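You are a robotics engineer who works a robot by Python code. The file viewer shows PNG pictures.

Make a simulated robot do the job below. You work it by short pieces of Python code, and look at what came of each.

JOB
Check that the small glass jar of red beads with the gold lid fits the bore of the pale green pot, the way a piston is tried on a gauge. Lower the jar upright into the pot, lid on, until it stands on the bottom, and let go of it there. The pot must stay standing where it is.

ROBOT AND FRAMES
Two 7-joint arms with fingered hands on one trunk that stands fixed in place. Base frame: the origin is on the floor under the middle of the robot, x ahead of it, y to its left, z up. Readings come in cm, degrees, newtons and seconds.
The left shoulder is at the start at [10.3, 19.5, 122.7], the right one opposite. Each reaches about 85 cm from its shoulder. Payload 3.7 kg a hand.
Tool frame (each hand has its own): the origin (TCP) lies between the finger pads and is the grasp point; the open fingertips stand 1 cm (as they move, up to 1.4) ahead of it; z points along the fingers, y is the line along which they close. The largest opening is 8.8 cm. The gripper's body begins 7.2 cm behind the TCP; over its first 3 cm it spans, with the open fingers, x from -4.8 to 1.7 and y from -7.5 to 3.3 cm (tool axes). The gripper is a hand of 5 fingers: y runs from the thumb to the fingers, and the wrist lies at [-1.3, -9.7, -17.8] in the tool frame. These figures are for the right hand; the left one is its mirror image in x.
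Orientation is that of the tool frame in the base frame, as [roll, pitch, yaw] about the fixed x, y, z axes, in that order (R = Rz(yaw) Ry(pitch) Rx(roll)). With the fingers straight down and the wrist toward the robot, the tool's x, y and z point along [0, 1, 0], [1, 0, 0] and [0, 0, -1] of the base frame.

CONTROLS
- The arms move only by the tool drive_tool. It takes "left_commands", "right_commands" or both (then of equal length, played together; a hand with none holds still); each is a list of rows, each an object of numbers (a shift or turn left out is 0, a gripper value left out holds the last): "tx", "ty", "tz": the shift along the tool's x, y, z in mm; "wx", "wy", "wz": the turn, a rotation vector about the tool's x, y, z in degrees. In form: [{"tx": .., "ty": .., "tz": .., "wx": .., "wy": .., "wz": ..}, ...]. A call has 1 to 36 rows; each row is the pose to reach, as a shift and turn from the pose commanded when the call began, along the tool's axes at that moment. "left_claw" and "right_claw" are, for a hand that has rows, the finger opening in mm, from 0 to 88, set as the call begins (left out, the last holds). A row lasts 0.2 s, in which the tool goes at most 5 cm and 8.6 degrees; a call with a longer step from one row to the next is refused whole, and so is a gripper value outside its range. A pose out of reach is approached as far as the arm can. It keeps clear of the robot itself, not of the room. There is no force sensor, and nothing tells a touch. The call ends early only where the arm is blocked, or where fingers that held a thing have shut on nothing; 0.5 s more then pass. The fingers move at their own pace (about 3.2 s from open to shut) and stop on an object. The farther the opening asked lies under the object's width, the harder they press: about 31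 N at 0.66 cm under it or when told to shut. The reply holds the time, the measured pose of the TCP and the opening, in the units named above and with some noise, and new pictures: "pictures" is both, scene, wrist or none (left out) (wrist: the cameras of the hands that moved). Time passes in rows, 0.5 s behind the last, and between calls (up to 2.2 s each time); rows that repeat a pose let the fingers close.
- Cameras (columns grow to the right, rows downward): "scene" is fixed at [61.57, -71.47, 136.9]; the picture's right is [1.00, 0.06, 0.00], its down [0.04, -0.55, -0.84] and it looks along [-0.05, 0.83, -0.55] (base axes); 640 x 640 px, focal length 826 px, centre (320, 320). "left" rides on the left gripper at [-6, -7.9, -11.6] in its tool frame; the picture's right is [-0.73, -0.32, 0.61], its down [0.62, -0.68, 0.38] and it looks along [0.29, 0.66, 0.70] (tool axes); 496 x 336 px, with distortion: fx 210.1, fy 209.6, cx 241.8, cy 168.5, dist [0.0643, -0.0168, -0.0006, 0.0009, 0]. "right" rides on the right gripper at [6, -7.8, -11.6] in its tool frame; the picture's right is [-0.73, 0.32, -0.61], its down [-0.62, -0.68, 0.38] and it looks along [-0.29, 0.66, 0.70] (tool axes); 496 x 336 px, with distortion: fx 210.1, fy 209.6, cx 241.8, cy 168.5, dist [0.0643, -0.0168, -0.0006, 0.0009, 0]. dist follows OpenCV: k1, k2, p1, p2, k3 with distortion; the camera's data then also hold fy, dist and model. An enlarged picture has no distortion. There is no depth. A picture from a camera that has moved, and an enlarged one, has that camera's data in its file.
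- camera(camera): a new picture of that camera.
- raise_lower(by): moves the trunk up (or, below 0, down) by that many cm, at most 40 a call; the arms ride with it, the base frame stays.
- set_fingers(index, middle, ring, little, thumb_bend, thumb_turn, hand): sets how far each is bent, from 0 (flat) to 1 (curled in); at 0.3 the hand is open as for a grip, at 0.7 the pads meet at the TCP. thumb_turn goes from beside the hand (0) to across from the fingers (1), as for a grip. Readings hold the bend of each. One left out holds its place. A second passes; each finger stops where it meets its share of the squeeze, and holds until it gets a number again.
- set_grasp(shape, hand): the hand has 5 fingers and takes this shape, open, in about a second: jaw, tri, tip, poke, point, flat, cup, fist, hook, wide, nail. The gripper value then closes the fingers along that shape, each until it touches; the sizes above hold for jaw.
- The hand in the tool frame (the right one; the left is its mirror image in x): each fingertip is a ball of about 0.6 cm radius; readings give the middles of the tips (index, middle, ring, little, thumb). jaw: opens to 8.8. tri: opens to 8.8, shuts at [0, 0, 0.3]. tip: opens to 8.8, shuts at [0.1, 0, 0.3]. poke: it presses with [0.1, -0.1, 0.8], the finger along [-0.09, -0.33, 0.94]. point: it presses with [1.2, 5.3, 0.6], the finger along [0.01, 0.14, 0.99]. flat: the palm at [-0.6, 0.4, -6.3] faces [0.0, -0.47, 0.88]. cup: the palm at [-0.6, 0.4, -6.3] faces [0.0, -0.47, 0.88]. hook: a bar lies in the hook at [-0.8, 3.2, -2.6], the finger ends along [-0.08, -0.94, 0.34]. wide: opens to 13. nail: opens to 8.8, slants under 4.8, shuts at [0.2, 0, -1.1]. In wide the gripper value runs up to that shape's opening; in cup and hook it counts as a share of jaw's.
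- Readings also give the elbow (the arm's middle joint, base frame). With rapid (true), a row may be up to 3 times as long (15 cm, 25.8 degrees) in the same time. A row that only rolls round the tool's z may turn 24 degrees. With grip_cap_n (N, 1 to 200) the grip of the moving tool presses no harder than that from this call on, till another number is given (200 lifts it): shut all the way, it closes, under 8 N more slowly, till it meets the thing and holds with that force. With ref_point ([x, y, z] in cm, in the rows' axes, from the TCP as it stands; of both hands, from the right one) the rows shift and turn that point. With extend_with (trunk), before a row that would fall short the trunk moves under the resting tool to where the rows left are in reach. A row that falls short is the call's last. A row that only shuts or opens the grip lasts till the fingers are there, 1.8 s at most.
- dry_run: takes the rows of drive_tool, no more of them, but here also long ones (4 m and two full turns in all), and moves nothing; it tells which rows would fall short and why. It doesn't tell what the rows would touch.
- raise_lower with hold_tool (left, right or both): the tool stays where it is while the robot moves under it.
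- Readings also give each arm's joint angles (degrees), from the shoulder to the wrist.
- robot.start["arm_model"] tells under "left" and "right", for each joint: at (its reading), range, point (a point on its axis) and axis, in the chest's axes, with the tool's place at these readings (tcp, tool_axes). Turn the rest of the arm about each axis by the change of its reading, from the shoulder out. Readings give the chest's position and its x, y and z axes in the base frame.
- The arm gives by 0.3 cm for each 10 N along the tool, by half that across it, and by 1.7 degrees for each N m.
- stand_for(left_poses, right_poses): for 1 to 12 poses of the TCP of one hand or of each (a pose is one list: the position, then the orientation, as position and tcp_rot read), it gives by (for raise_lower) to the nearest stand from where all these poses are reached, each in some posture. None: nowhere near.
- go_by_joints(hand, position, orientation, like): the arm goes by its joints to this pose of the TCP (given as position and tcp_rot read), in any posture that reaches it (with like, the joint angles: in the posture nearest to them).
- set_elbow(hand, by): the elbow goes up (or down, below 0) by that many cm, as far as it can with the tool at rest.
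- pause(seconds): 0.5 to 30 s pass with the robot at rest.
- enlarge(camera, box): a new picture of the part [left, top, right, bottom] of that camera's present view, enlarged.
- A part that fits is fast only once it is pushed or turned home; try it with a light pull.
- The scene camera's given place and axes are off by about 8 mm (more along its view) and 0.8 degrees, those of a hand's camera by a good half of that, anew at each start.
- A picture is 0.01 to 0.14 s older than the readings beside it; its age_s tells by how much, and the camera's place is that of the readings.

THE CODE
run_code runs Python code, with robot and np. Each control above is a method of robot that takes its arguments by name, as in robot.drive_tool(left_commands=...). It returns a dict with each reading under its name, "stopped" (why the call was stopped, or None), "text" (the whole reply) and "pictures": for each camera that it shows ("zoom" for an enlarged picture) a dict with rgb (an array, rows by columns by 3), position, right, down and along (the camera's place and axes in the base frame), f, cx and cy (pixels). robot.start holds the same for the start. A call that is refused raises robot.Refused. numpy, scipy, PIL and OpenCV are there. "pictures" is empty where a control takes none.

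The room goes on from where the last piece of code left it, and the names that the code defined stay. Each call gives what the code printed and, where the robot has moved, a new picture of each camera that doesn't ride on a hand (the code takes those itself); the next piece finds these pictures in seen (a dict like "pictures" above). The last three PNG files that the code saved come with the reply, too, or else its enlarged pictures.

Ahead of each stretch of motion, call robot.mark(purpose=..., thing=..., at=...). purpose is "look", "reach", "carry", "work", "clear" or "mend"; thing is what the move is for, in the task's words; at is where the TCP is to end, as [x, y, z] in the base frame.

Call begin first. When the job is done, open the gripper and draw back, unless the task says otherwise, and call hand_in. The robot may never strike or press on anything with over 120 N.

Request:
begin()

```text
The code runs in /workdir/runs/start0.
time_s: 0.0
left_position: [60.5, 12.1, 105.46]
left_tcp_rot: [-179.9, 0.0, 90.0]
left_opening: 8.75
left_shape: jaw
left_bend: [0.3, 0.3, 0.3, 0.3, 0.3, 0.97]
left_fingertips: [[-0.41, 4.87, 0.14], [0.92, 4.91, 0.31], [2.32, 4.97, 0.06], [3.58, 4.8, -1.61], [0.05, -5.01, 0.04]]
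left_joint angles: [56.8, 21.5, -30.1, 111.6, 24.6, -107.7, 36.6]
left_elbow: [35.17, 30.59, 102.66]
right_position: [43.07, -28.91, 109.55]
right_tcp_rot: [-179.9, 0.0, 90.1]
right_opening: 8.75
right_shape: jaw
right_bend: [0.3, 0.3, 0.3, 0.3, 0.3, 0.97]
right_fingertips: [[0.47, 4.91, 0.16], [-0.92, 5.13, 0.24], [-2.3, 5.02, 0.0], [-3.56, 4.75, -1.51], [-0.02, -5.06, 0.09]]
right_joint angles: [17.2, 116.4, -7.3, 143.4, 70.7, -48.4, 66.4]
right_elbow: [11.4, -49.57, 137.18]
trunk travel left (down, up): [-24.6, 17.0]
chest position: [8.32, 0.03, 123.09]
chest axes: [[0.9842, -0.0002, -0.1768], [0.0002, 1.0, 0.0], [0.1768, 0.0, 0.9842]]
at 0 s; pictures: scene
```

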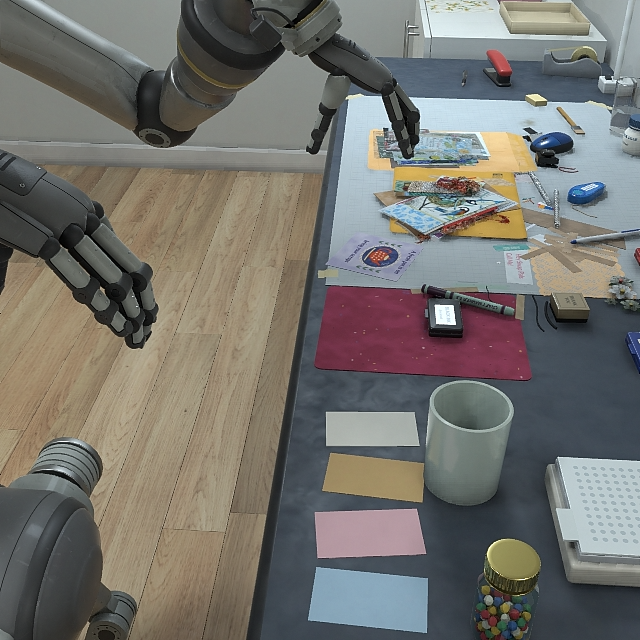

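```python
from PIL import Image
import json
print({k:(v if k not in('pictures',) else None) for k,v in robot.start.items() if k not in ('text',)})
pics={}
for c in ['scene','left','right']:
    r=robot.camera(camera=c)
    p=r['pictures'][c]; pics[c]=p
    print(c,{k:v for k,v in p.items() if k!='rgb'})
    im=Image.fromarray(p['rgb']); im=im.resize((im.width*2,im.height*2),Image.LANCZOS); im.save(f'{c}.png')
```

```text
{'stopped': None, 'time_s': 0.0, 'left_position': [60.5, 12.1, 105.46], 'left_tcp_rot': [-179.9, 0.0, 90.0], 'left_opening': 8.75, 'left_shape': 'jaw', 'left_bend': [0.3, 0.3, 0.3, 0.3, 0.3, 0.97], 'left_fingertips': [[-0.41, 4.87, 0.14], [0.92, 4.91, 0.31], [2.32, 4.97, 0.06], [3.58, 4.8, -1.61], [0.05, -5.01, 0.04]], 'left_joint angles': [56.8, 21.5, -30.1, 111.6, 24.6, -107.7, 36.6], 'left_elbow': [35.17, 30.59, 102.66], 'right_position': [43.07, -28.91, 109.55], 'right_tcp_rot': [-179.9, 0.0, 90.1], 'right_opening': 8.75, 'right_shape': 'jaw', 'right_bend': [0.3, 0.3, 0.3, 0.3, 0.3, 0.97], 'right_fingertips': [[0.47, 4.91, 0.16], [-0.92, 5.13, 0.24], [-2.3, 5.02, 0.0], [-3.56, 4.75, -1.51], [-0.02, -5.06, 0.09]], 'right_joint angles': [17.2, 116.4, -7.3, 143.4, 70.7, -48.4, 66.4], 'right_elbow': [11.4, -49.57, 137.18], 'trunk travel left (down, up)': [-24.6, 17.0], 'chest position': [8.32, 0.03, 123.09], 'chest axes': [[0.9842, -0.0002, -0.1768], [0.0002, 1.0, 0.0], [0.1768, 0.0, 0.9842]], 'pictures': None, 'arm_model': {'left': {'at': [56.8, 21.54, -30.09, 111.6, 24.63, -107.66, 36.64], 'range': [[-66.0, 170.0], [-23.0, 147.0], [-147.0, 147.0], [2.0, 144.0], [-164.0, 164.0], [-115.0, 115.0], [-172.0, 172.0]], 'point': [[2.0, 12.5, 0.0], [2.0, 19.5, 0.0], [9.77, 23.16, -5.09], [29.79, 30.32, -15.08], [35.57, 25.24, -8.27], [41.78, 13.35, 7.75], [45.81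, 13.35, 4.01]], 'axis': [[0.0, -1.0, 0.0], [0.5476, 0.0, 0.8368], [-0.7783, -0.3671, 0.5093], [-0.0087, -0.8048, -0.5934], [-0.2971, 0.5688, -0.767], [-0.4058, -0.8023, -0.4378], [-0.7335, 0.0001, 0.6797]], 'slides': [False, False, False, False, False, False, False], 'tcp': [54.46, 12.09, -8.04], 'tool_axes': [[0.0002, 1.0, 0.0], [0.9843, -0.0002, 0.1767], [0.1767, -0.0001, -0.9843]]}, 'right': {'at': [17.17, 116.42, -7.33, 143.45, 70.67, -48.36, 66.36], 'range': [[-66.0, 170.0], [-23.0, 147.0], [-147.0, 147.0], [2.0, 144.0], [-164.0, 164.0], [-115.0, 115.0], [-172.0, 172.0]], 'point': [[2.0, -12.5, 0.0], [2.0, -19.5, 0.0], [0.69, -28.44, 4.24], [0.57, -49.47, 14.7], [9.48, -44.47, 13.62], [23.9, -30.15, 8.77], [27.93, -30.15, 5.03]], 'axis': [[0.0, -1.0, 0.0], [-0.9554, 0.0, -0.2952], [-0.1314, -0.8955, 0.4252], [-0.1403, 0.4414, 0.8863], [0.69, 0.6855, -0.2322], [0.6236, -0.4002, 0.6715], [0.7331, 0.0011, -0.6801]], 'slides': [False, False, False, False, False, False, False], 'tcp': [36.57, -28.87, -7.03], 'tool_axes': [[-0.0014, 1.0, 0.0001], [0.9844, 0.0014, 0.1762], [0.1762, 0.0003, -0.9844]]}}}
scene {'position': array([ 61.57, -71.47, 136.9 ]), 'right': array([0.9979, 0.0649, 0.    ]), 'down': array([ 0.0357, -0.5483, -0.8355]), 'along': array([-0.0542,  0.8337, -0.5495]), 'f': 826.0, 'cx': 320.0, 'cy': 320.0, 'age_s': 0.084}
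left {'position': array([ 52.65,   6.22, 117.04]), 'right': array([-0.3229, -0.727 , -0.6059]), 'down': array([-0.6802,  0.6235, -0.3855]), 'along': array([ 0.658 ,  0.2877, -0.6958]), 'f': 210.1, 'cx': 241.8, 'cy': 168.5, 'fy': 209.6, 'dist': array([ 0.0643, -0.0168, -0.0006,  0.0009,  0.    ]), 'model': 'radial', 'age_s': 0.033}
right {'position': array([ 35.2 , -22.84, 121.25]), 'right': array([ 0.3261, -0.7256,  0.606 ]), 'down': array([-0.6797, -0.6255, -0.3832]), 'along': array([ 0.657 , -0.2869, -0.6972]), 'f': 210.1, 'cx': 241.8, 'cy': 168.5, 'fy': 209.6, 'dist': array([ 0.0643, -0.0168, -0.0006,  0.0009,  0.    ]), 'model': 'radial', 'age_s': 0.053}
at 0 s; pictures: scene.png, left.png, right.png
```

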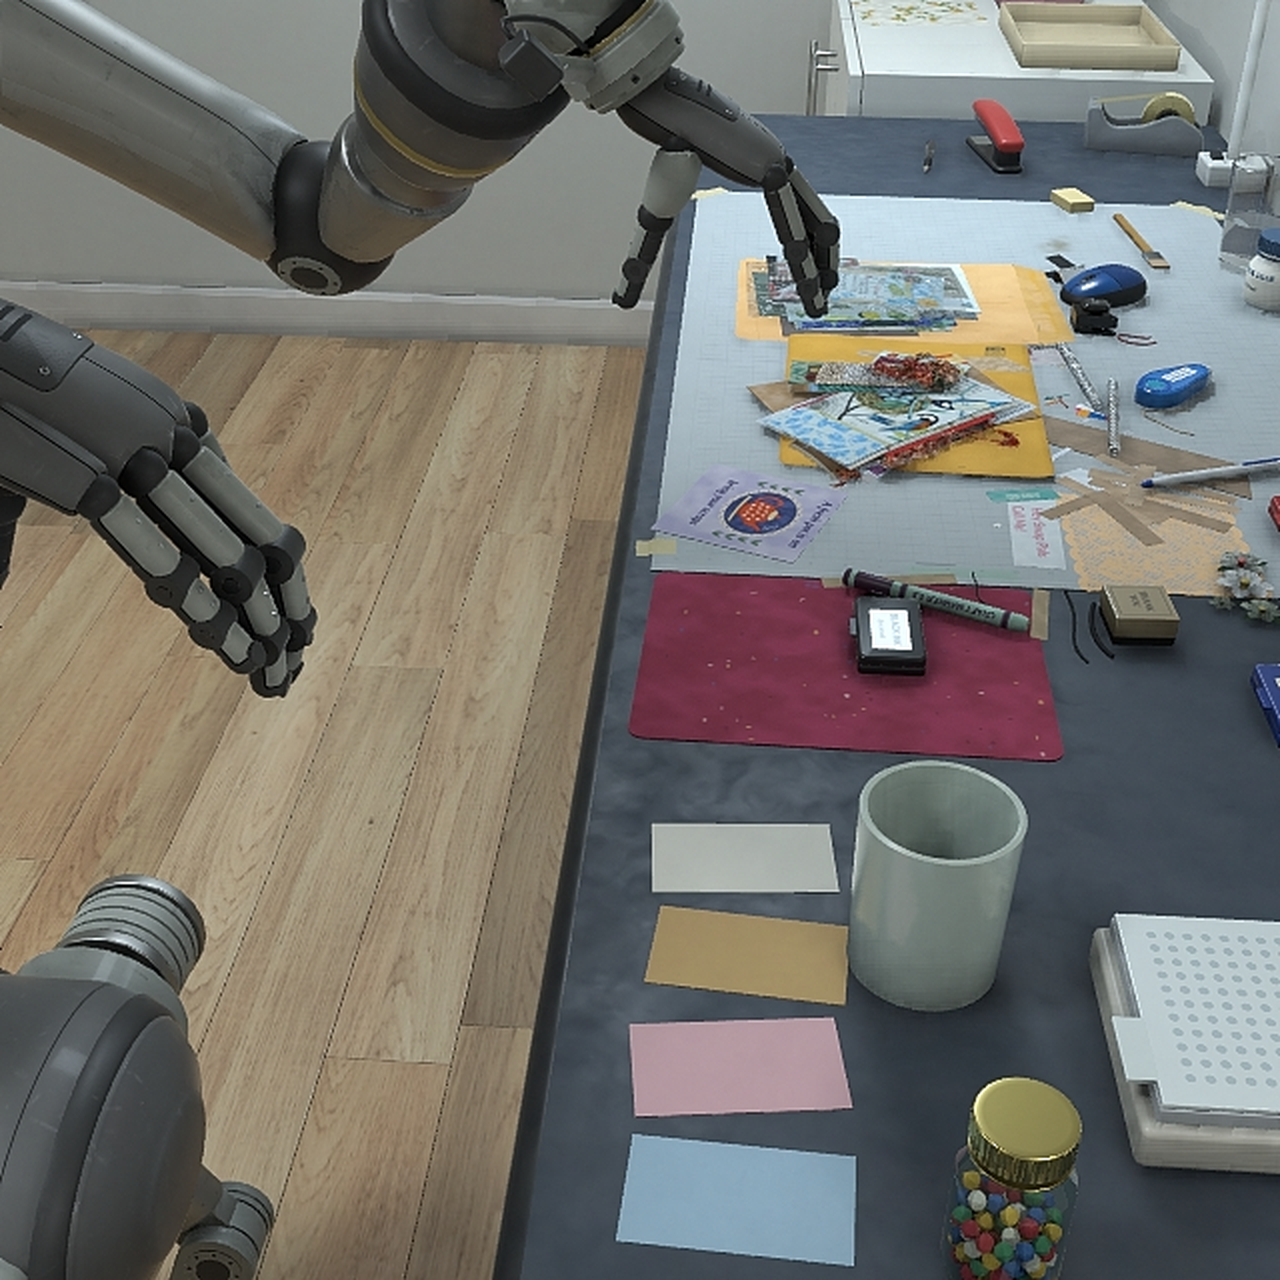

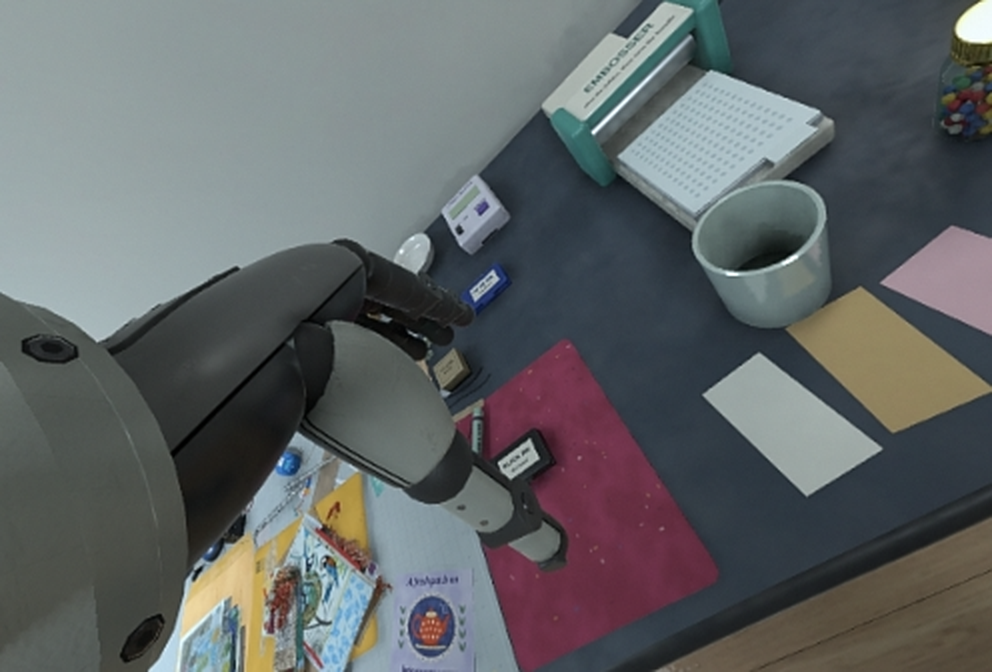

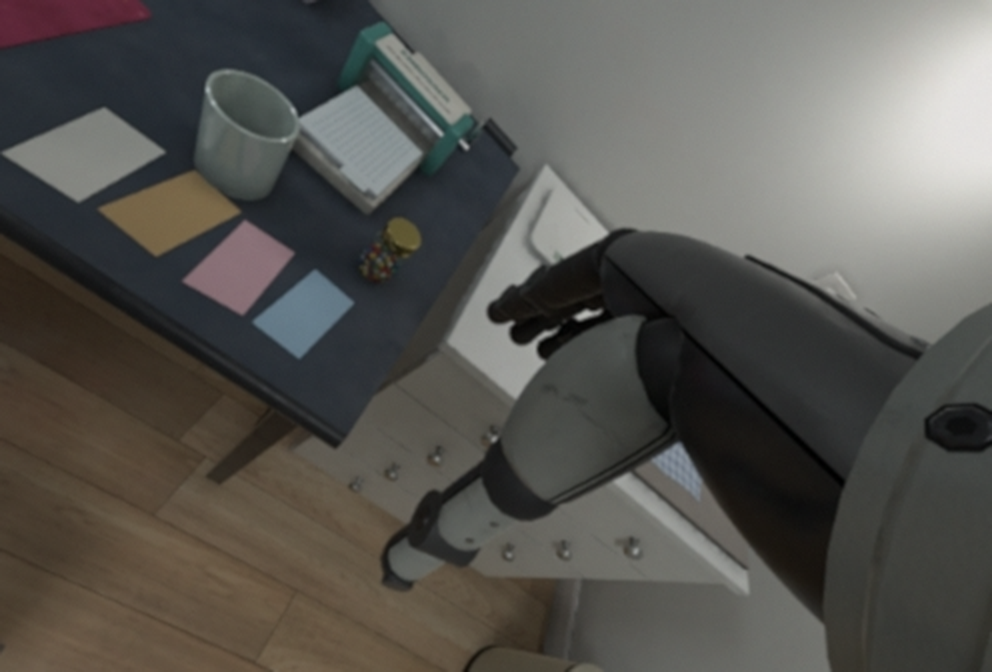

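```python
Z={}
def zoom(cam,box,name):
    r=robot.enlarge(camera=cam,box=box)
    p=r['pictures']['zoom']; Z[name]=p
    print(name,p['rgb'].shape,{k:v for k,v in p.items() if k!='rgb'})
    Image.fromarray(p['rgb']).save(name+'.png'); return p
zoom('scene',[450,520,570,640],'s_jar')
zoom('scene',[400,370,540,510],'s_pot')
zoom('scene',[400,0,640,240],'s_far')
```

```text
s_jar (640, 640, 3) {'position': array([ 61.57, -71.47, 136.9 ]), 'right': array([0.9979, 0.0649, 0.    ]), 'down': array([ 0.0357, -0.5483, -0.8355]), 'along': array([-0.0542,  0.8337, -0.5495]), 'f': 4405.5, 'cx': -693.3, 'cy': -1066.7, 'age_s': 0.084}
s_pot (640, 640, 3) {'position': array([ 61.57, -71.47, 136.9 ]), 'right': array([0.9979, 0.0649, 0.    ]), 'down': array([ 0.0357, -0.5483, -0.8355]), 'along': array([-0.0542,  0.8337, -0.5495]), 'f': 3776.2, 'cx': -365.7, 'cy': -228.6, 'age_s': 0.084}
s_far (640, 640, 3) {'position': array([ 61.57, -71.47, 136.9 ]), 'right': array([0.9979, 0.0649, 0.    ]), 'down': array([ 0.0357, -0.5483, -0.8355]), 'along': array([-0.0542,  0.8337, -0.5495]), 'f': 2202.8, 'cx': -213.3, 'cy': 853.3, 'age_s': 0.084}
at 0 s; pictures: s_jar.png, s_pot.png, s_far.png
```

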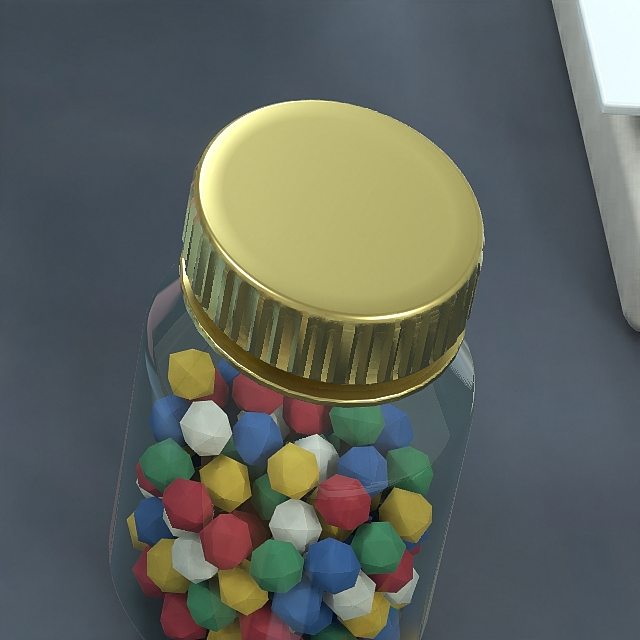

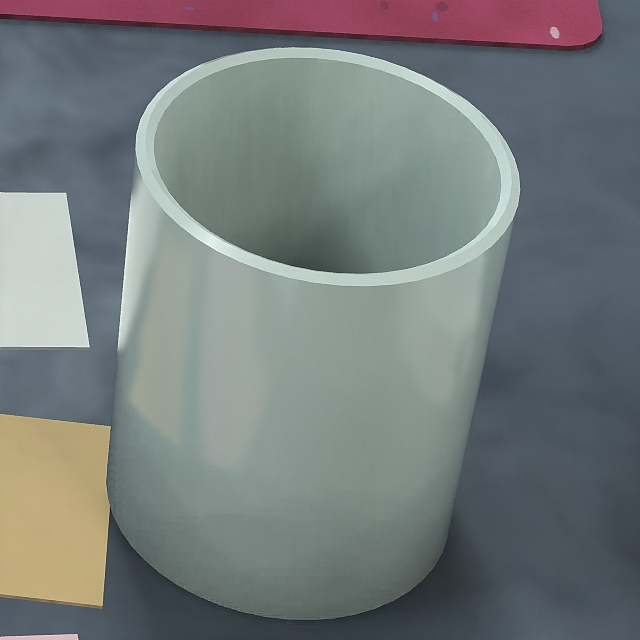

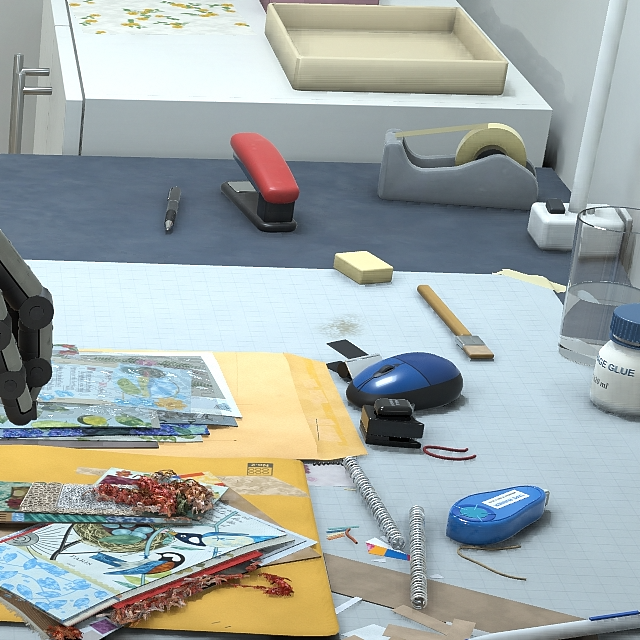

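```python
zoom('left',[330,70,440,180],'l_pot')
zoom('right',[70,15,180,125],'r_pot')
zoom('right',[155,85,235,165],'r_jar')
```

```text
l_pot (331, 496, 3) {'position': array([ 52.65,   6.22, 117.04]), 'right': array([-0.3229, -0.727 , -0.6059]), 'down': array([-0.6802,  0.6235, -0.3855]), 'along': array([ 0.658 ,  0.2877, -0.6958]), 'f': 644.1, 'cx': -175.1, 'cy': 295.5, 'age_s': 0.033}
r_pot (331, 496, 3) {'position': array([ 35.2 , -22.84, 121.25]), 'right': array([ 0.3261, -0.7256,  0.606 ]), 'down': array([-0.6797, -0.6255, -0.3832]), 'along': array([ 0.657 , -0.2869, -0.6972]), 'f': 649.7, 'cx': 597.6, 'cy': 460.7, 'age_s': 0.053}
r_jar (331, 496, 3) {'position': array([ 35.2 , -22.84, 121.25]), 'right': array([ 0.3261, -0.7256,  0.606 ]), 'down': array([-0.6797, -0.6255, -0.3832]), 'along': array([ 0.657 , -0.2869, -0.6972]), 'f': 875.6, 'cx': 441.1, 'cy': 345.0, 'age_s': 0.053}
at 0 s; pictures: l_pot.png, r_pot.png, r_jar.png
```

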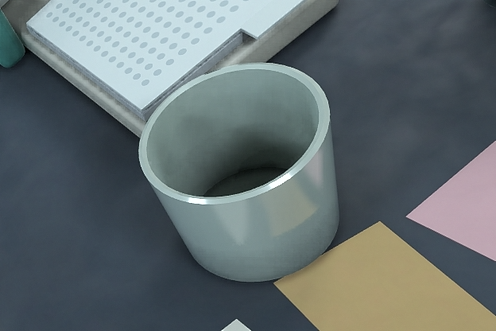

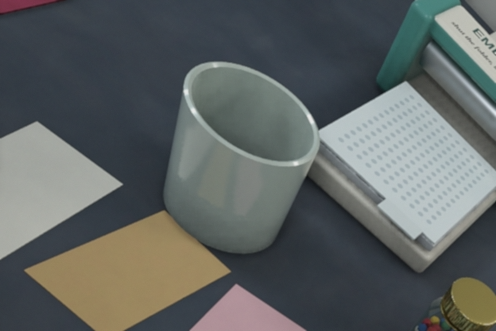

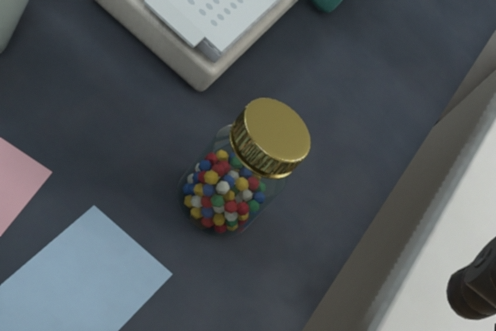

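```python
zoom('left',[256,0,496,260],'l_wide')
zoom('right',[0,0,230,230],'r_wide')
zoom('scene',[280,360,560,640],'s_wide')
```

```text
l_wide (331, 496, 3) {'position': array([ 52.65,   6.22, 117.04]), 'right': array([-0.3229, -0.727 , -0.6059]), 'down': array([-0.6802,  0.6235, -0.3855]), 'along': array([ 0.658 ,  0.2877, -0.6958]), 'f': 273.6, 'cx': 175.8, 'cy': 212.4, 'age_s': 0.033}
r_wide (331, 496, 3) {'position': array([ 35.2 , -22.84, 121.25]), 'right': array([ 0.3261, -0.7256,  0.606 ]), 'down': array([-0.6797, -0.6255, -0.3832]), 'along': array([ 0.657 , -0.2869, -0.6972]), 'f': 309.4, 'cx': 361.9, 'cy': 240.3, 'age_s': 0.053}
s_wide (640, 640, 3) {'position': array([ 61.57, -71.47, 136.9 ]), 'right': array([0.9979, 0.0649, 0.    ]), 'down': array([ 0.0357, -0.5483, -0.8355]), 'along': array([-0.0542,  0.8337, -0.5495]), 'f': 1888.1, 'cx': 91.4, 'cy': -91.4, 'age_s': 0.084}
at 0 s; pictures: l_wide.png, r_wide.png, s_wide.png
```

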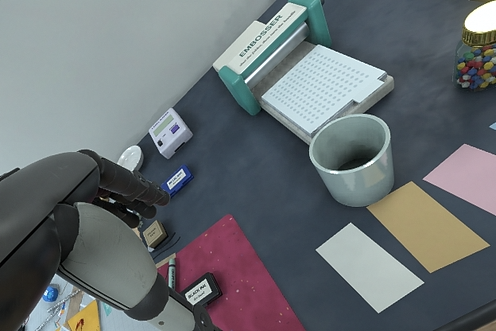

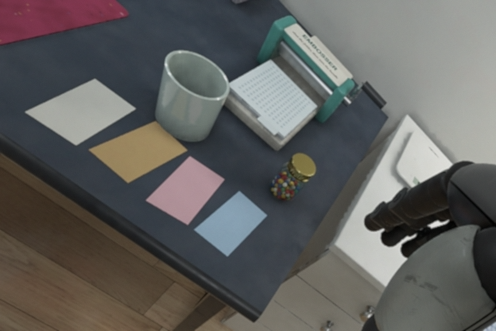

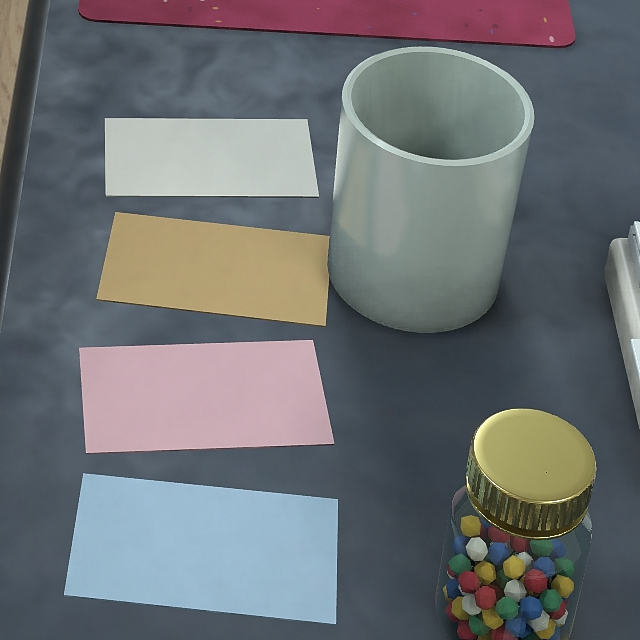

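```python
def big(name,s=2):
    im=Image.fromarray(Z[name]['rgb']); im.resize((im.width*s,im.height*s),Image.BICUBIC).save(name+'.png')
zoom('left',[345,105,496,255],'l_pap'); big('l_pap')
zoom('right',[0,45,190,185],'r_pap'); big('r_pap')
zoom('left',[436,0,496,80],'l_jar'); big('l_jar')
```

```text
l_pap (331, 496, 3) {'position': array([ 52.65,   6.22, 117.04]), 'right': array([-0.3229, -0.727 , -0.6059]), 'down': array([-0.6802,  0.6235, -0.3855]), 'along': array([ 0.658 ,  0.2877, -0.6958]), 'f': 472.2, 'cx': -56.7, 'cy': 140.0, 'age_s': 0.033}
r_pap (331, 496, 3) {'position': array([ 35.2 , -22.84, 121.25]), 'right': array([ 0.3261, -0.7256,  0.606 ]), 'down': array([-0.6797, -0.6255, -0.3832]), 'along': array([ 0.657 , -0.2869, -0.6972]), 'f': 505.5, 'cx': 586.0, 'cy': 290.9, 'age_s': 0.053}
l_jar (331, 496, 3) {'position': array([ 52.65,   6.22, 117.04]), 'right': array([-0.3229, -0.727 , -0.6059]), 'down': array([-0.6802,  0.6235, -0.3855]), 'along': array([ 0.658 ,  0.2877, -0.6958]), 'f': 914.7, 'cx': -574.3, 'cy': 693.8, 'age_s': 0.033}
at 0 s; pictures: l_pap.png, r_pap.png, l_jar.png
```

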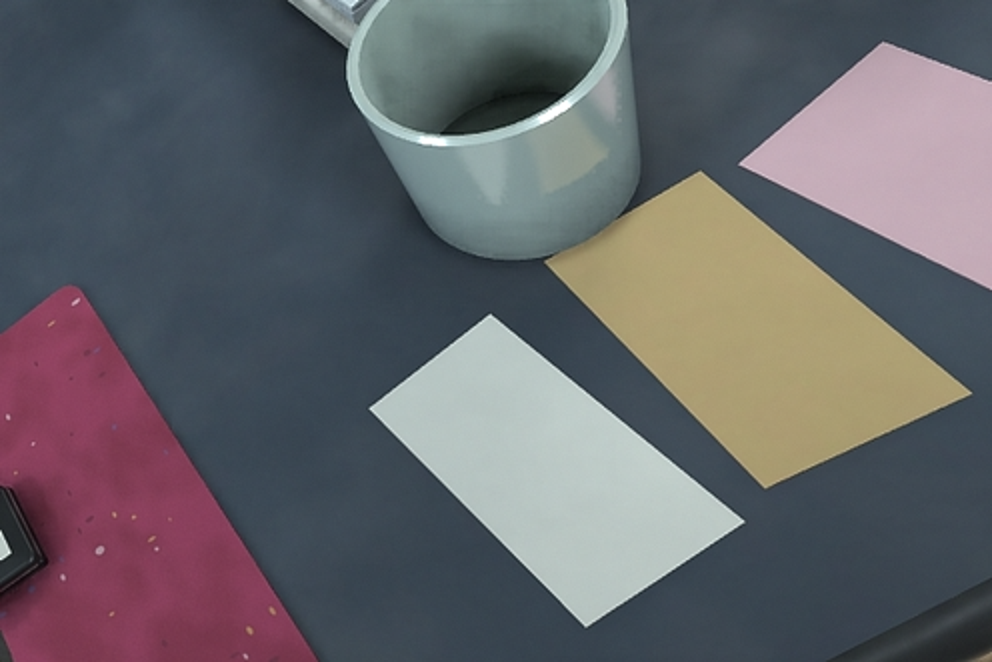

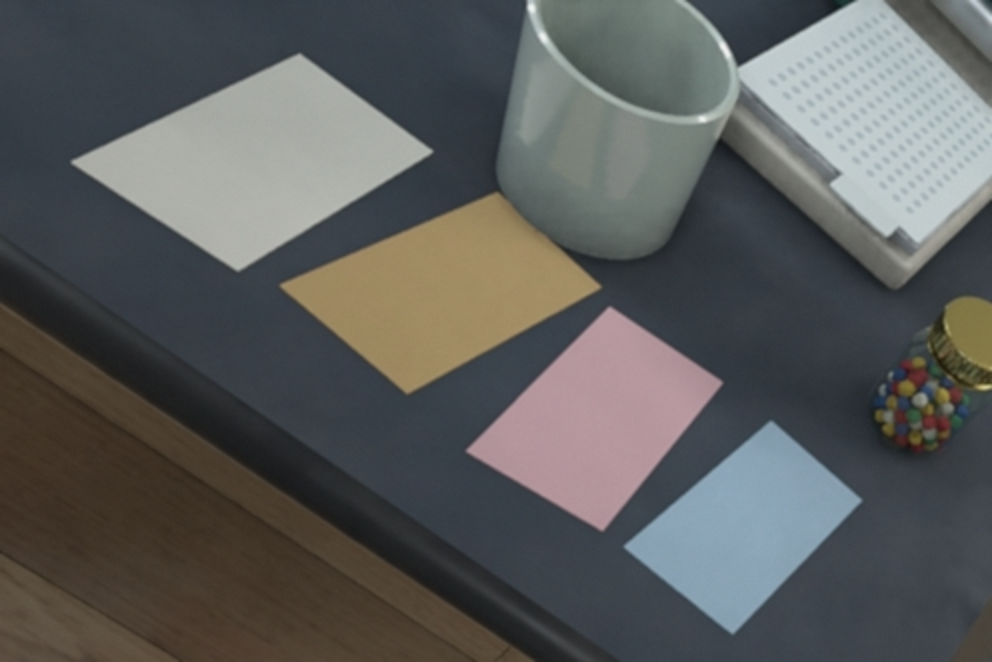

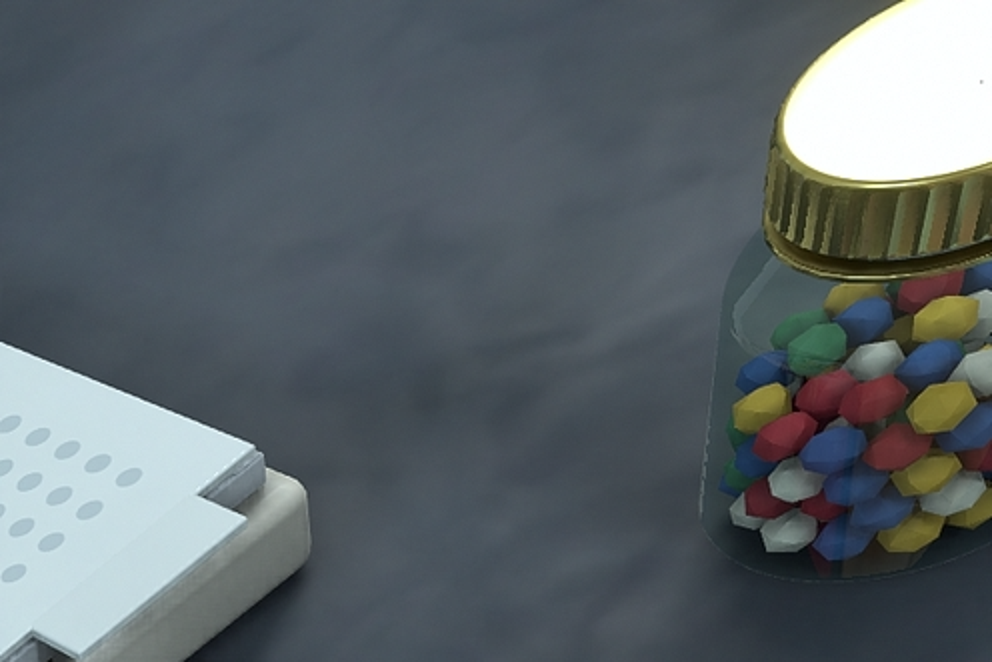

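```python
import cv2
from scipy.ndimage import map_coordinates, gaussian_filter
from scipy.optimize import least_squares
from scipy.spatial.transform import Rotation as Rot
def edge_pts(img,P,N,w=4,sig=0.7,sign=0):
    g=img.astype(float)
    if g.ndim==2: g=g[...,None]
    g=np.stack([gaussian_filter(g[...,i],sig) for i in range(g.shape[2])],-1)
    out=[];st=[]
    t=np.arange(-w,w+.01,.25)
    for p,n in zip(P,N):
        xy=p[None]+t[:,None]*n[None]
        v=np.stack([map_coordinates(g[...,i],[xy[:,1],xy[:,0]],order=1,mode='nearest') for i in range(g.shape[2])],-1)
        dv=v[4:]-v[:-4]
        d=np.linalg.norm(dv,axis=1) if sign==0 else sign*dv.mean(1)
        tt=t[2:-2]
        i=int(np.argmax(d)); a=max(i-4,0); b=min(i+5,len(d))
        ww=np.clip(d[a:b]-0.5*d[i],0,None)+1e-9
        out.append(p+n*(tt[a:b]@ww/ww.sum())); st.append(d[i])
    return np.array(out),np.array(st)
def fitline(img,a,b,lo=.08,hi=.92):
    a=np.array(a,float);b=np.array(b,float);d=(b-a)/np.linalg.norm(b-a);n=np.array([-d[1],d[0]])
    P=a+np.linspace(lo,hi,30)[:,None]*(b-a)
    P=P[(P[:,0]>4)&(P[:,0]<img.shape[1]-5)&(P[:,1]>4)&(P[:,1]<img.shape[0]-5)]
    E,_=edge_pts(img,P,[n]*len(P),w=3.5)
    vx,vy,x,y=cv2.fitLine(E.astype(np.float32),cv2.DIST_HUBER,0,.01,.01).ravel()
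    return np.cross([x,y,1],[x+vx,y+vy,1])
def quad(img,C):
    L=[fitline(img,C[i],C[(i+1)%4]) for i in range(4)]
    o=[]
    for i in range(4):
        x=np.cross(L[i-1],L[i]); o.append(x[:2]/x[2])
    return np.array(o)
Q={'s_wide':{'w':[(105,118),(307,119),(319,197),(106,195)],'t':[(115,212),(332,236),(326,325),(96,299)],'p':[(79,348),(313,340),(334,444),(86,453)],'b':[(84,473),(338,499),(336,624),(64,595)]},
'l_pap':{'w':np.array([(587,627),(369,408),(490,314),(745,521)])/2,'t':np.array([(765,488),(545,262),(701,171),(972,393)])/2},
'r_pap':{'w':np.array([(71,161),(300,54),(433,151),(238,270)])/2,'t':np.array([(280,286),(499,192),(602,287),(409,393)])/2,'p':np.array([(467,452),(610,306),(723,382),(602,530)])/2,'b':np.array([(624,547),(771,421),(862,500),(733,633)])/2}}
obs={}
for n,q in Q.items():
    for k,C in q.items():
        o=quad(Z[n]['rgb'],C); print(n,k,np.round(o-np.array(C),1).tolist())
        for i in range(4):
            if n=='s_wide' and k=='t' and i==1: continue
            obs.setdefault(k+str(i),[]).append((n,o[i]+.5))
im=Z['l_pap']['rgb']
l1=fitline(im,(369,82),(495,144.5));l2=fitline(im,(369,82),(441.5,21));l3=fitline(im,(441.5,21),(495,41))
for nm,a,b in(('p1',l1,l2),('p2',l2,l3)):
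    x=np.cross(a,b); obs[nm].append(('l_pap',x[:2]/x[2]+.5)); print(x[:2]/x[2])
def camM(p,d=None):
    R=np.array([p['right'],p['down'],p['along']]).T
    U,_,V=np.linalg.svd(R); R=U@V; c=np.array(p['position'],float)
    if d is not None:
        c=c+R@d[:3]; R=R@Rot.from_rotvec(np.radians(d[3:6])).as_matrix()
    return R,c
def proj(p,X,d=None):
    R,c=camM(p,d); Y=(np.atleast_2d(X)-c)@R
    return np.stack([p['f']*Y[:,0]/Y[:,2]+p['cx'],p['f']*Y[:,1]/Y[:,2]+p['cy']],-1)
def ray(p,uv,d=None):
    R,c=camM(p,d); v=R@np.array([(uv[0]-p['cx'])/p['f'],(uv[1]-p['cy'])/p['f'],1]); return c,v/np.linalg.norm(v)
def tri(rs):
    A=sum(np.eye(3)-np.outer(v,v) for c,v in rs); b=sum((np.eye(3)-np.outer(v,v))@c for c,v in rs)
    X=np.linalg.solve(A,b); return X,[np.linalg.norm(np.cross(X-c,v)) for c,v in rs]
for k,o in obs.items():
    X,e=tri([ray(Z[n],uv) for n,uv in o]); print(k,X.round(2),np.round(e,2))
```

```text
s_wide w [[-0.6, -0.6], [-0.0, -0.1], [-0.4, -1.3], [-1.2, 0.3]]
s_wide t [[-0.2, -0.5], [-3.3, -0.6], [0.0, 0.5], [-0.2, -0.6]]
s_wide p [[-0.3, -0.8], [-0.4, -0.7], [0.0, -0.6], [-0.7, -0.4]]
s_wide b [[-1.2, -0.3], [-0.3, -0.4], [-0.3, -0.3], [-0.7, -0.6]]
l_pap w [[-0.9, -0.1], [-0.7, -0.2], [-0.4, -0.6], [-0.3, -0.1]]
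l_pap t [[-0.8, -0.3], [-0.2, 0.4], [-1.2, -1.0], [-0.0, -0.2]]
r_pap w [[-1.4, -0.0], [-0.6, -0.9], [0.3, -0.0], [-0.5, 0.4]]
r_pap t [[-1.4, -1.0], [-2.3, -0.2], [0.1, -0.4], [-1.2, 0.1]]
r_pap p [[-1.4, -0.8], [-0.8, -0.5], [-0.1, -0.3], [-0.1, 0.3]]
r_pap b [[-1.1, -0.6], [-0.4, -0.9], [-0.2, -0.4], [-0.6, 0.5]]
[368.54421275  81.57106403]
[441.04936653  20.27713265]
w0 [57.82  5.87 73.97] [1.11 0.59 1.21]
w1 [68.46  6.58 74.01] [1.23 0.55 1.21]
w2 [68.87  0.48 74.06] [1.18 0.57 1.12]
w3 [58.24 -0.24 73.97] [1.09 0.61 1.14]
t0 [58.81 -1.41 73.99] [1.09 0.62 1.15]
t2 [68.93 -8.45 74.06] [1.14 0.6  1.05]
t3 [58.27 -7.51 74.01] [1.04 0.63 1.07]
p0 [57.65 -9.91 72.99] [0.91 0.91]
p1 [68.29 -9.34 74.07] [1.14 1.07 0.62]
p2 [ 69.03 -15.43  74.09] [1.11 0.99 0.62]
p3 [ 58.37 -16.16  73.1 ] [0.86 0.86]
b0 [ 58.34 -17.24  73.09] [0.86 0.86]
b1 [ 69.08 -17.91  73.28] [0.94 0.94]
b2 [ 68.72 -24.13  73.36] [0.88 0.88]
b3 [ 57.97 -23.5   73.18] [0.79 0.79]
t1 [68.71 -2.11 76.04] [0.33 0.33]
at 0 s; pictures: none, as the robot has not moved
```

```python
keys=list(obs)
camof=lambda n:{'s':0,'l':1,'r':2}[n[0]]
SIG=np.array([[.6,.6,1.0,.6,.6,.6],[.35,.35,.5,.4,.4,.4],[.35,.35,.5,.4,.4,.4]])
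def res(x):
    D=x[:18].reshape(3,6); zt=x[18]; P=x[19:].reshape(-1,2); r=[(D/SIG).ravel()]
    for k,pp in zip(keys,P):
        if k=='t1': continue
        for n,uv in obs[k]:
            r.append((proj(Z[n],[*pp,zt],D[camof(n)])[0]-uv)/(0.7 if n[0]=='s' else .4))
    return np.concatenate(r)
x0=np.r_[np.zeros(18),74,np.array([tri([ray(Z[n],uv) for n,uv in obs[k]])[0][:2] for k in keys]).ravel()]
s=least_squares(res,x0); D=s.x[:18].reshape(3,6); print(D.round(2),s.x[18],np.std(s.fun[18:]))
PP=dict(zip(keys,s.x[19:].reshape(-1,2))); print({k:v.round(2) for k,v in PP.items()})
for nm,o in {'lid':[('s_jar',(340,208)),('r_jar',(277,130))],'rim':[('s_pot',(327,166)),('r_pot',(251,113)),('l_pot',(235,133))]}.items():
    print(nm,tri([ray(Z[n],uv,D[camof(n)]) for n,uv in o]))
zoom('scene',[70,250,180,360],'s_rh')
zoom('scene',[295,50,435,190],'s_lh')
zoom('right',[170,110,330,310],'r_h'); big('r_h')
```

```text
[[ 0.23 -0.29  0.15  0.7   0.18 -0.36]
 [-0.09  0.21 -0.31 -0.02 -0.14  0.52]
 [ 0.12  0.1   0.54 -0.25  0.14 -0.21]] 74.65026641182426 0.2540580173373493
{'w0': array([57.83,  5.93]), 'w1': array([68.4 ,  6.62]), 'w2': array([68.81,  0.56]), 'w3': array([58.24, -0.14]), 't0': array([58.79, -1.3 ]), 't2': array([68.82, -8.31]), 't3': array([58.24, -7.35]), 'p0': array([ 57.66, -10.46]), 'p1': array([68.18, -9.2 ]), 'p2': array([ 68.9 , -15.23]), 'p3': array([ 58.37, -16.49]), 'b0': array([ 58.34, -17.55]), 'b1': array([ 68.92, -18.14]), 'b2': array([ 68.58, -24.21]), 'b3': array([ 58.  , -23.62]), 't1': array([ 1095.08, -1591.2 ])}
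lid (array([ 75.07441334, -23.23608538,  83.5711922 ]), [np.float64(0.016944112835702744), np.float64(0.016944112835727953)])
rim (array([72.96944251, -4.35214121, 84.60114455]), [np.float64(0.19741826843213334), np.float64(0.22820469004236477), np.float64(0.20603322336314922)])
s_rh (640, 640, 3) {'position': array([ 61.57, -71.47, 136.9 ]), 'right': array([0.9979, 0.0649, 0.    ]), 'down': array([ 0.0357, -0.5483, -0.8355]), 'along': array([-0.0542,  0.8337, -0.5495]), 'f': 4806.0, 'cx': 1454.5, 'cy': 407.3, 'age_s': 0.084}
s_lh (640, 640, 3) {'position': array([ 61.57, -71.47, 136.9 ]), 'right': array([0.9979, 0.0649, 0.    ]), 'down': array([ 0.0357, -0.5483, -0.8355]), 'along': array([-0.0542,  0.8337, -0.5495]), 'f': 3776.2, 'cx': 114.3, 'cy': 1234.3, 'age_s': 0.084}
r_h (331, 496, 3) {'position': array([ 35.2 , -22.84, 121.25]), 'right': array([ 0.3261, -0.7256,  0.606 ]), 'down': array([-0.6797, -0.6255, -0.3832]), 'along': array([ 0.657 , -0.2869, -0.6972]), 'f': 353.0, 'cx': 234.6, 'cy': 97.8, 'age_s': 0.053}
at 0 s; pictures: s_rh.png, s_lh.png, r_h.png
```

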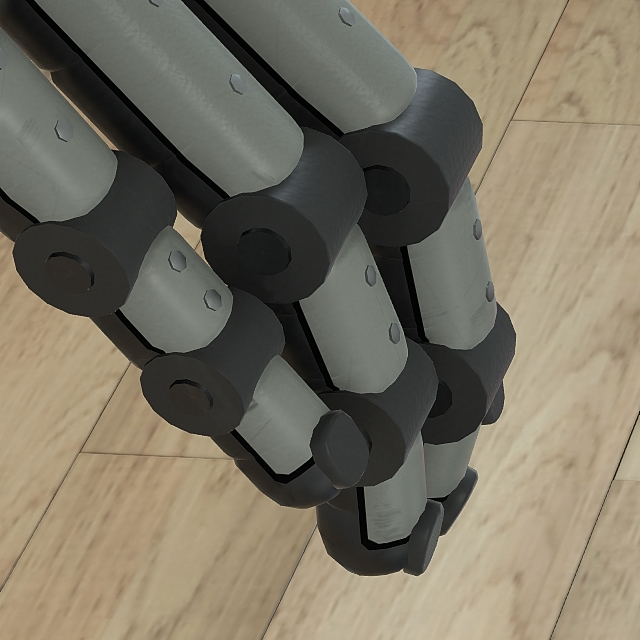

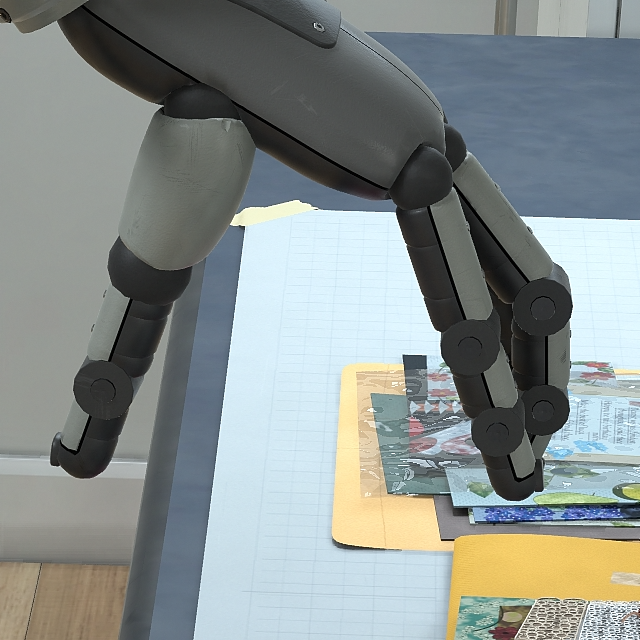

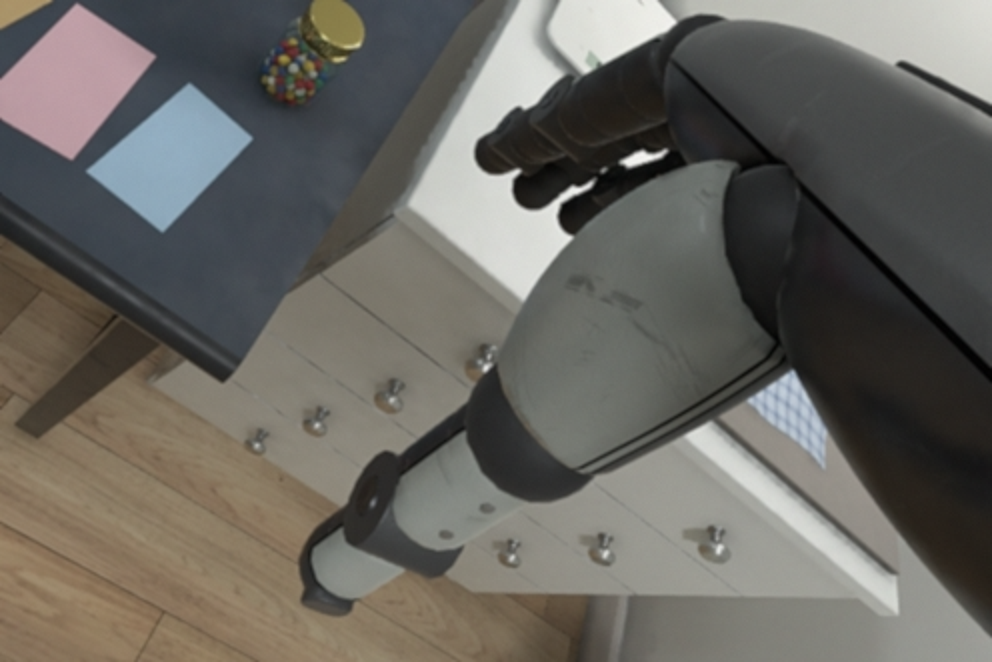

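```python
def poseR(r,h): return Rot.from_euler('xyz',r[h+'_tcp_rot'],degrees=True).as_matrix(), np.array(r[h+'_position'])
def tipsW(r,h):
    R,t=poseR(r,h); return np.array(r[h+'_fingertips'])@R.T+t
def draw(p,name,curves=(),balls=(),d=None,s=2,rad=.6):
    im=cv2.resize(p['rgb'],None,fx=s,fy=s,interpolation=cv2.INTER_CUBIC).copy()
    for C in curves:
        for u in proj(p,C,d)*s-.5: cv2.circle(im,(int(round(u[0])),int(round(u[1]))),1,(255,0,0),-1)
    R,c=camM(p,d)
    for b in balls:
        v=b-c; v/=np.linalg.norm(v); a=np.cross(v,[0,0,1.]);a/=np.linalg.norm(a);e=np.cross(v,a)
        th=np.linspace(0,2*np.pi,40)
        for u in proj(p,b+rad*(np.cos(th)[:,None]*a+np.sin(th)[:,None]*e),d)*s-.5: cv2.circle(im,(int(round(u[0])),int(round(u[1]))),1,(0,255,0),-1)
    Image.fromarray(im).save(name+'.png')
S=robot.start
draw(Z['s_rh'],'a',balls=tipsW(S,'right'),d=D[0],s=1.5)
draw(Z['s_lh'],'b',balls=tipsW(S,'left'),d=D[0],s=1.5)
draw(Z['r_h'],'c',balls=tipsW(S,'right'),d=D[2])
```

```text
at 0 s; pictures: a.png, b.png, c.png
```

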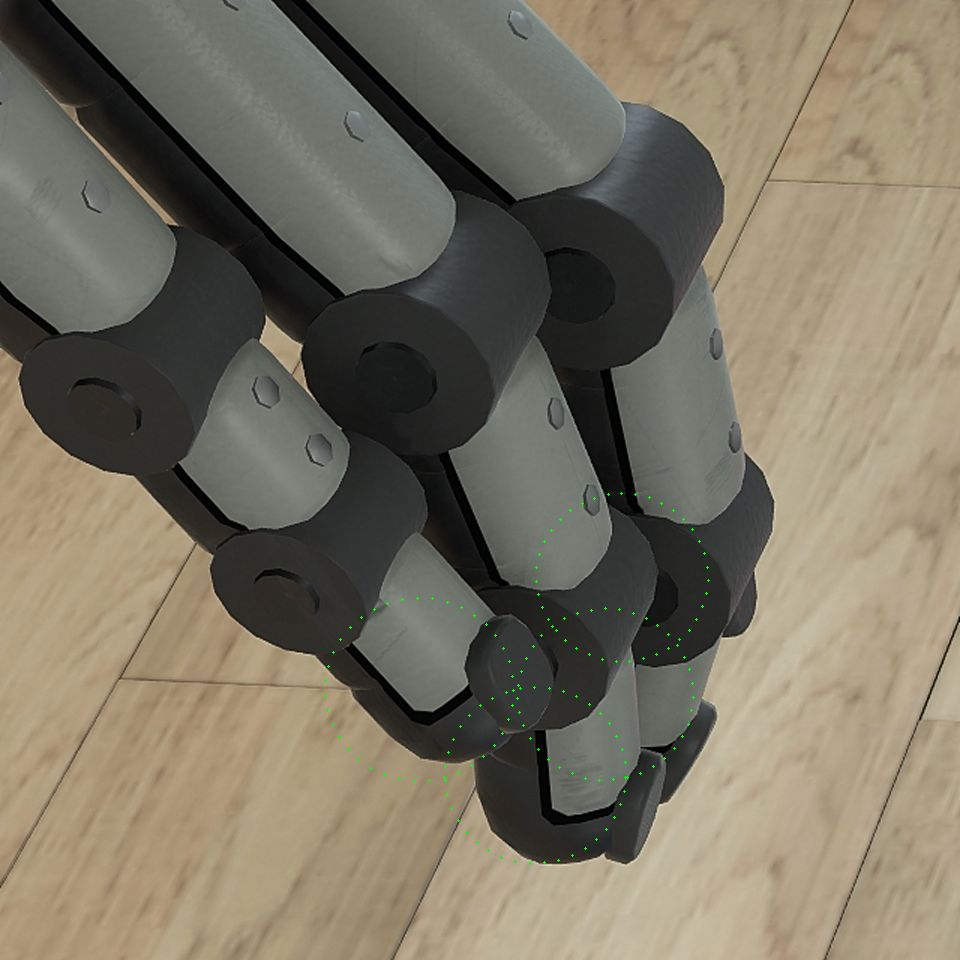

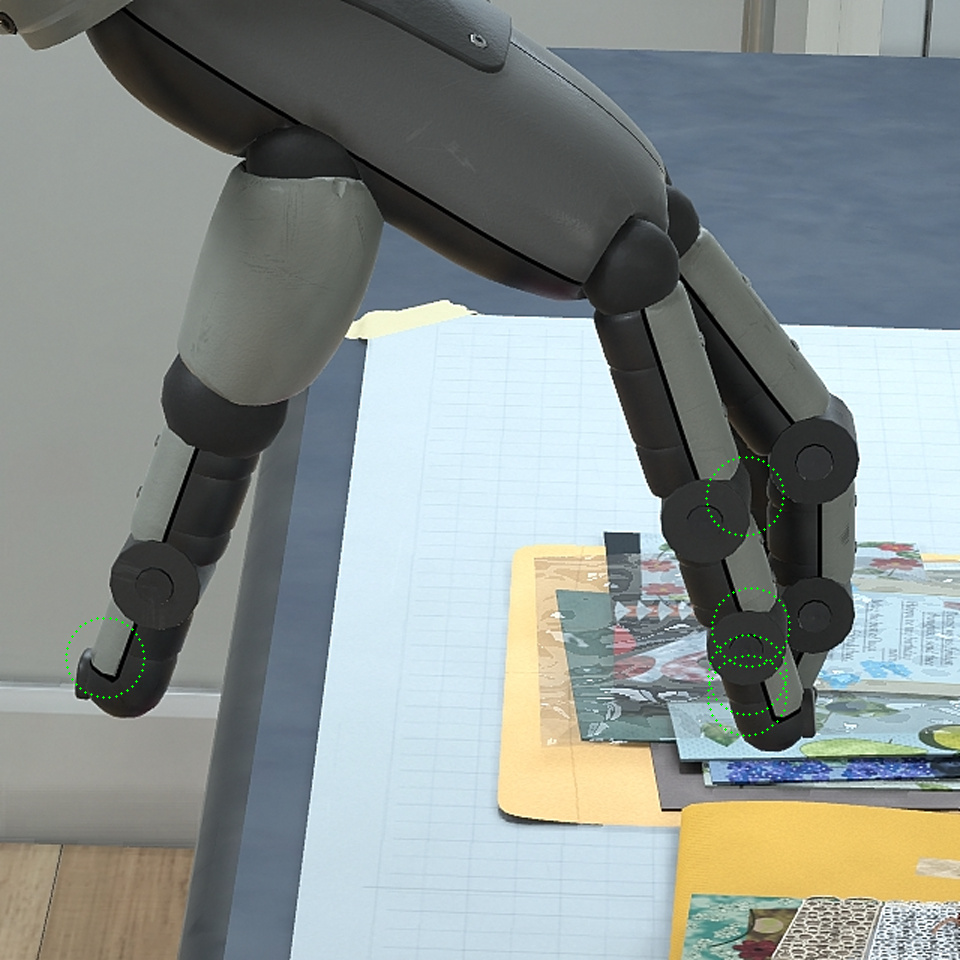

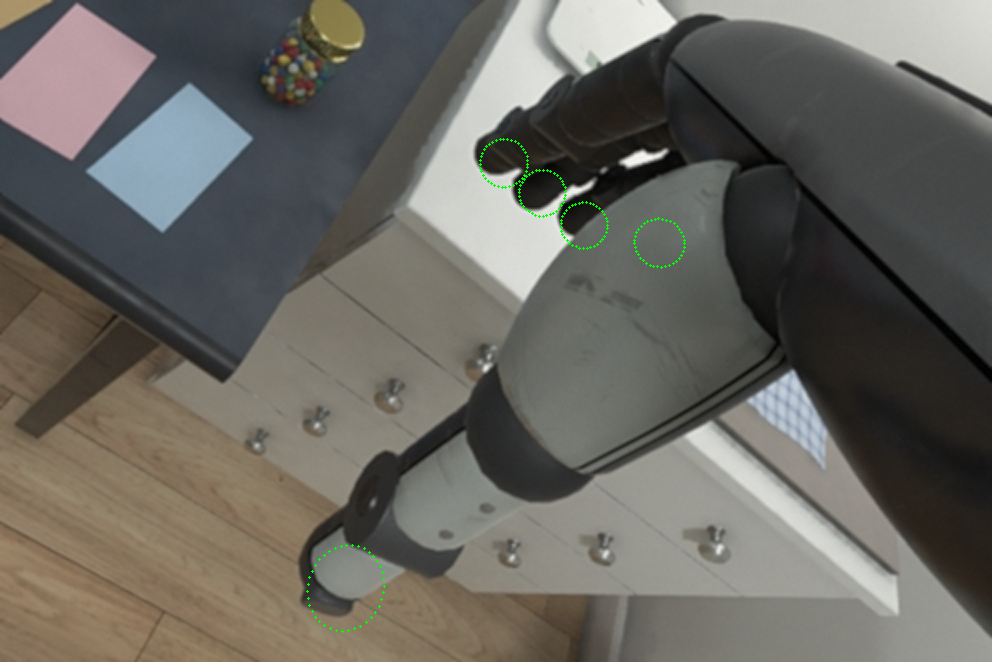

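```python
zoom('left',[160,110,320,310],'l_h')
draw(Z['l_h'],'a',balls=tipsW(S,'left'),d=D[1])
def circ(c,r,n=120,a0=0,a1=360):
    th=np.radians(np.linspace(a0,a1,n)); return np.array(c)+r*np.stack([np.cos(th),np.sin(th),0*th],-1)
def onplane(p,uv,z,d):
    c,v=ray(p,uv,d); return c+v*(z-c[2])/v[2]
def fitc(P):
    P=np.array(P)[:,:2]; A=np.c_[2*P,np.ones(len(P))]; s=np.linalg.lstsq(A,(P**2).sum(1),rcond=None)[0]; r=np.sqrt(s[2]+s[0]**2+s[1]**2); return s[:2],r,np.std(np.linalg.norm(P-s[:2],axis=1))
for z in (84.2,84.6,85):
    print(z,'outer',fitc([onplane(Z['s_pot'],u,z,D[0]) for u in [(135,145),(300,47),(520,188),(355,286),(200,243),(450,87)]]))
    print(z,'inner',fitc([onplane(Z['s_pot'],u,z,D[0]) for u in [(154,145),(300,58),(501,187),(355,273)]]))
print('base',fitc([onplane(Z['s_pot'],u,74.65,D[0]) for u in [(108,500),(170,580),(300,620),(400,599),(443,552)]]))
print('lid',fitc([onplane(Z['s_jar'],u,83.5,D[0]) for u in [(195,190),(315,99),(484,230),(365,321),(240,280)]]))
```

```text
l_h (331, 496, 3) {'position': array([ 52.65,   6.22, 117.04]), 'right': array([-0.3229, -0.727 , -0.6059]), 'down': array([-0.6802,  0.6235, -0.3855]), 'along': array([ 0.658 ,  0.2877, -0.6958]), 'f': 353.0, 'cx': 251.0, 'cy': 97.8, 'age_s': 0.033}
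84.2 outer (array([73.24178185, -3.7488187 ]), np.float64(4.272049413017145), np.float64(0.010957956298016972))
84.2 inner (array([73.24748641, -3.74744566]), np.float64(3.841420488649893), np.float64(0.0017233801128394984))
84.6 outer (array([73.15504513, -4.25899142]), np.float64(4.239724400977863), np.float64(0.010875041510524545))
84.6 inner (array([73.16070653, -4.25762876]), np.float64(3.812353885823811), np.float64(0.001710339935273582))
85 outer (array([73.06830841, -4.76916413]), np.float64(4.207399388939015), np.float64(0.010792126723027241))
85 inner (array([73.07392665, -4.76781187]), np.float64(3.7832872829970534), np.float64(0.0016972997577255056))
base (array([73.06128642, -4.38871066]), np.float64(4.031709400108211), np.float64(0.021762441970737047))
lid (array([ 75.06536373, -23.15537497]), np.float64(2.219873051804506), np.float64(0.030437284058573374))
at 0 s; pictures: l_h.png, a.png
```

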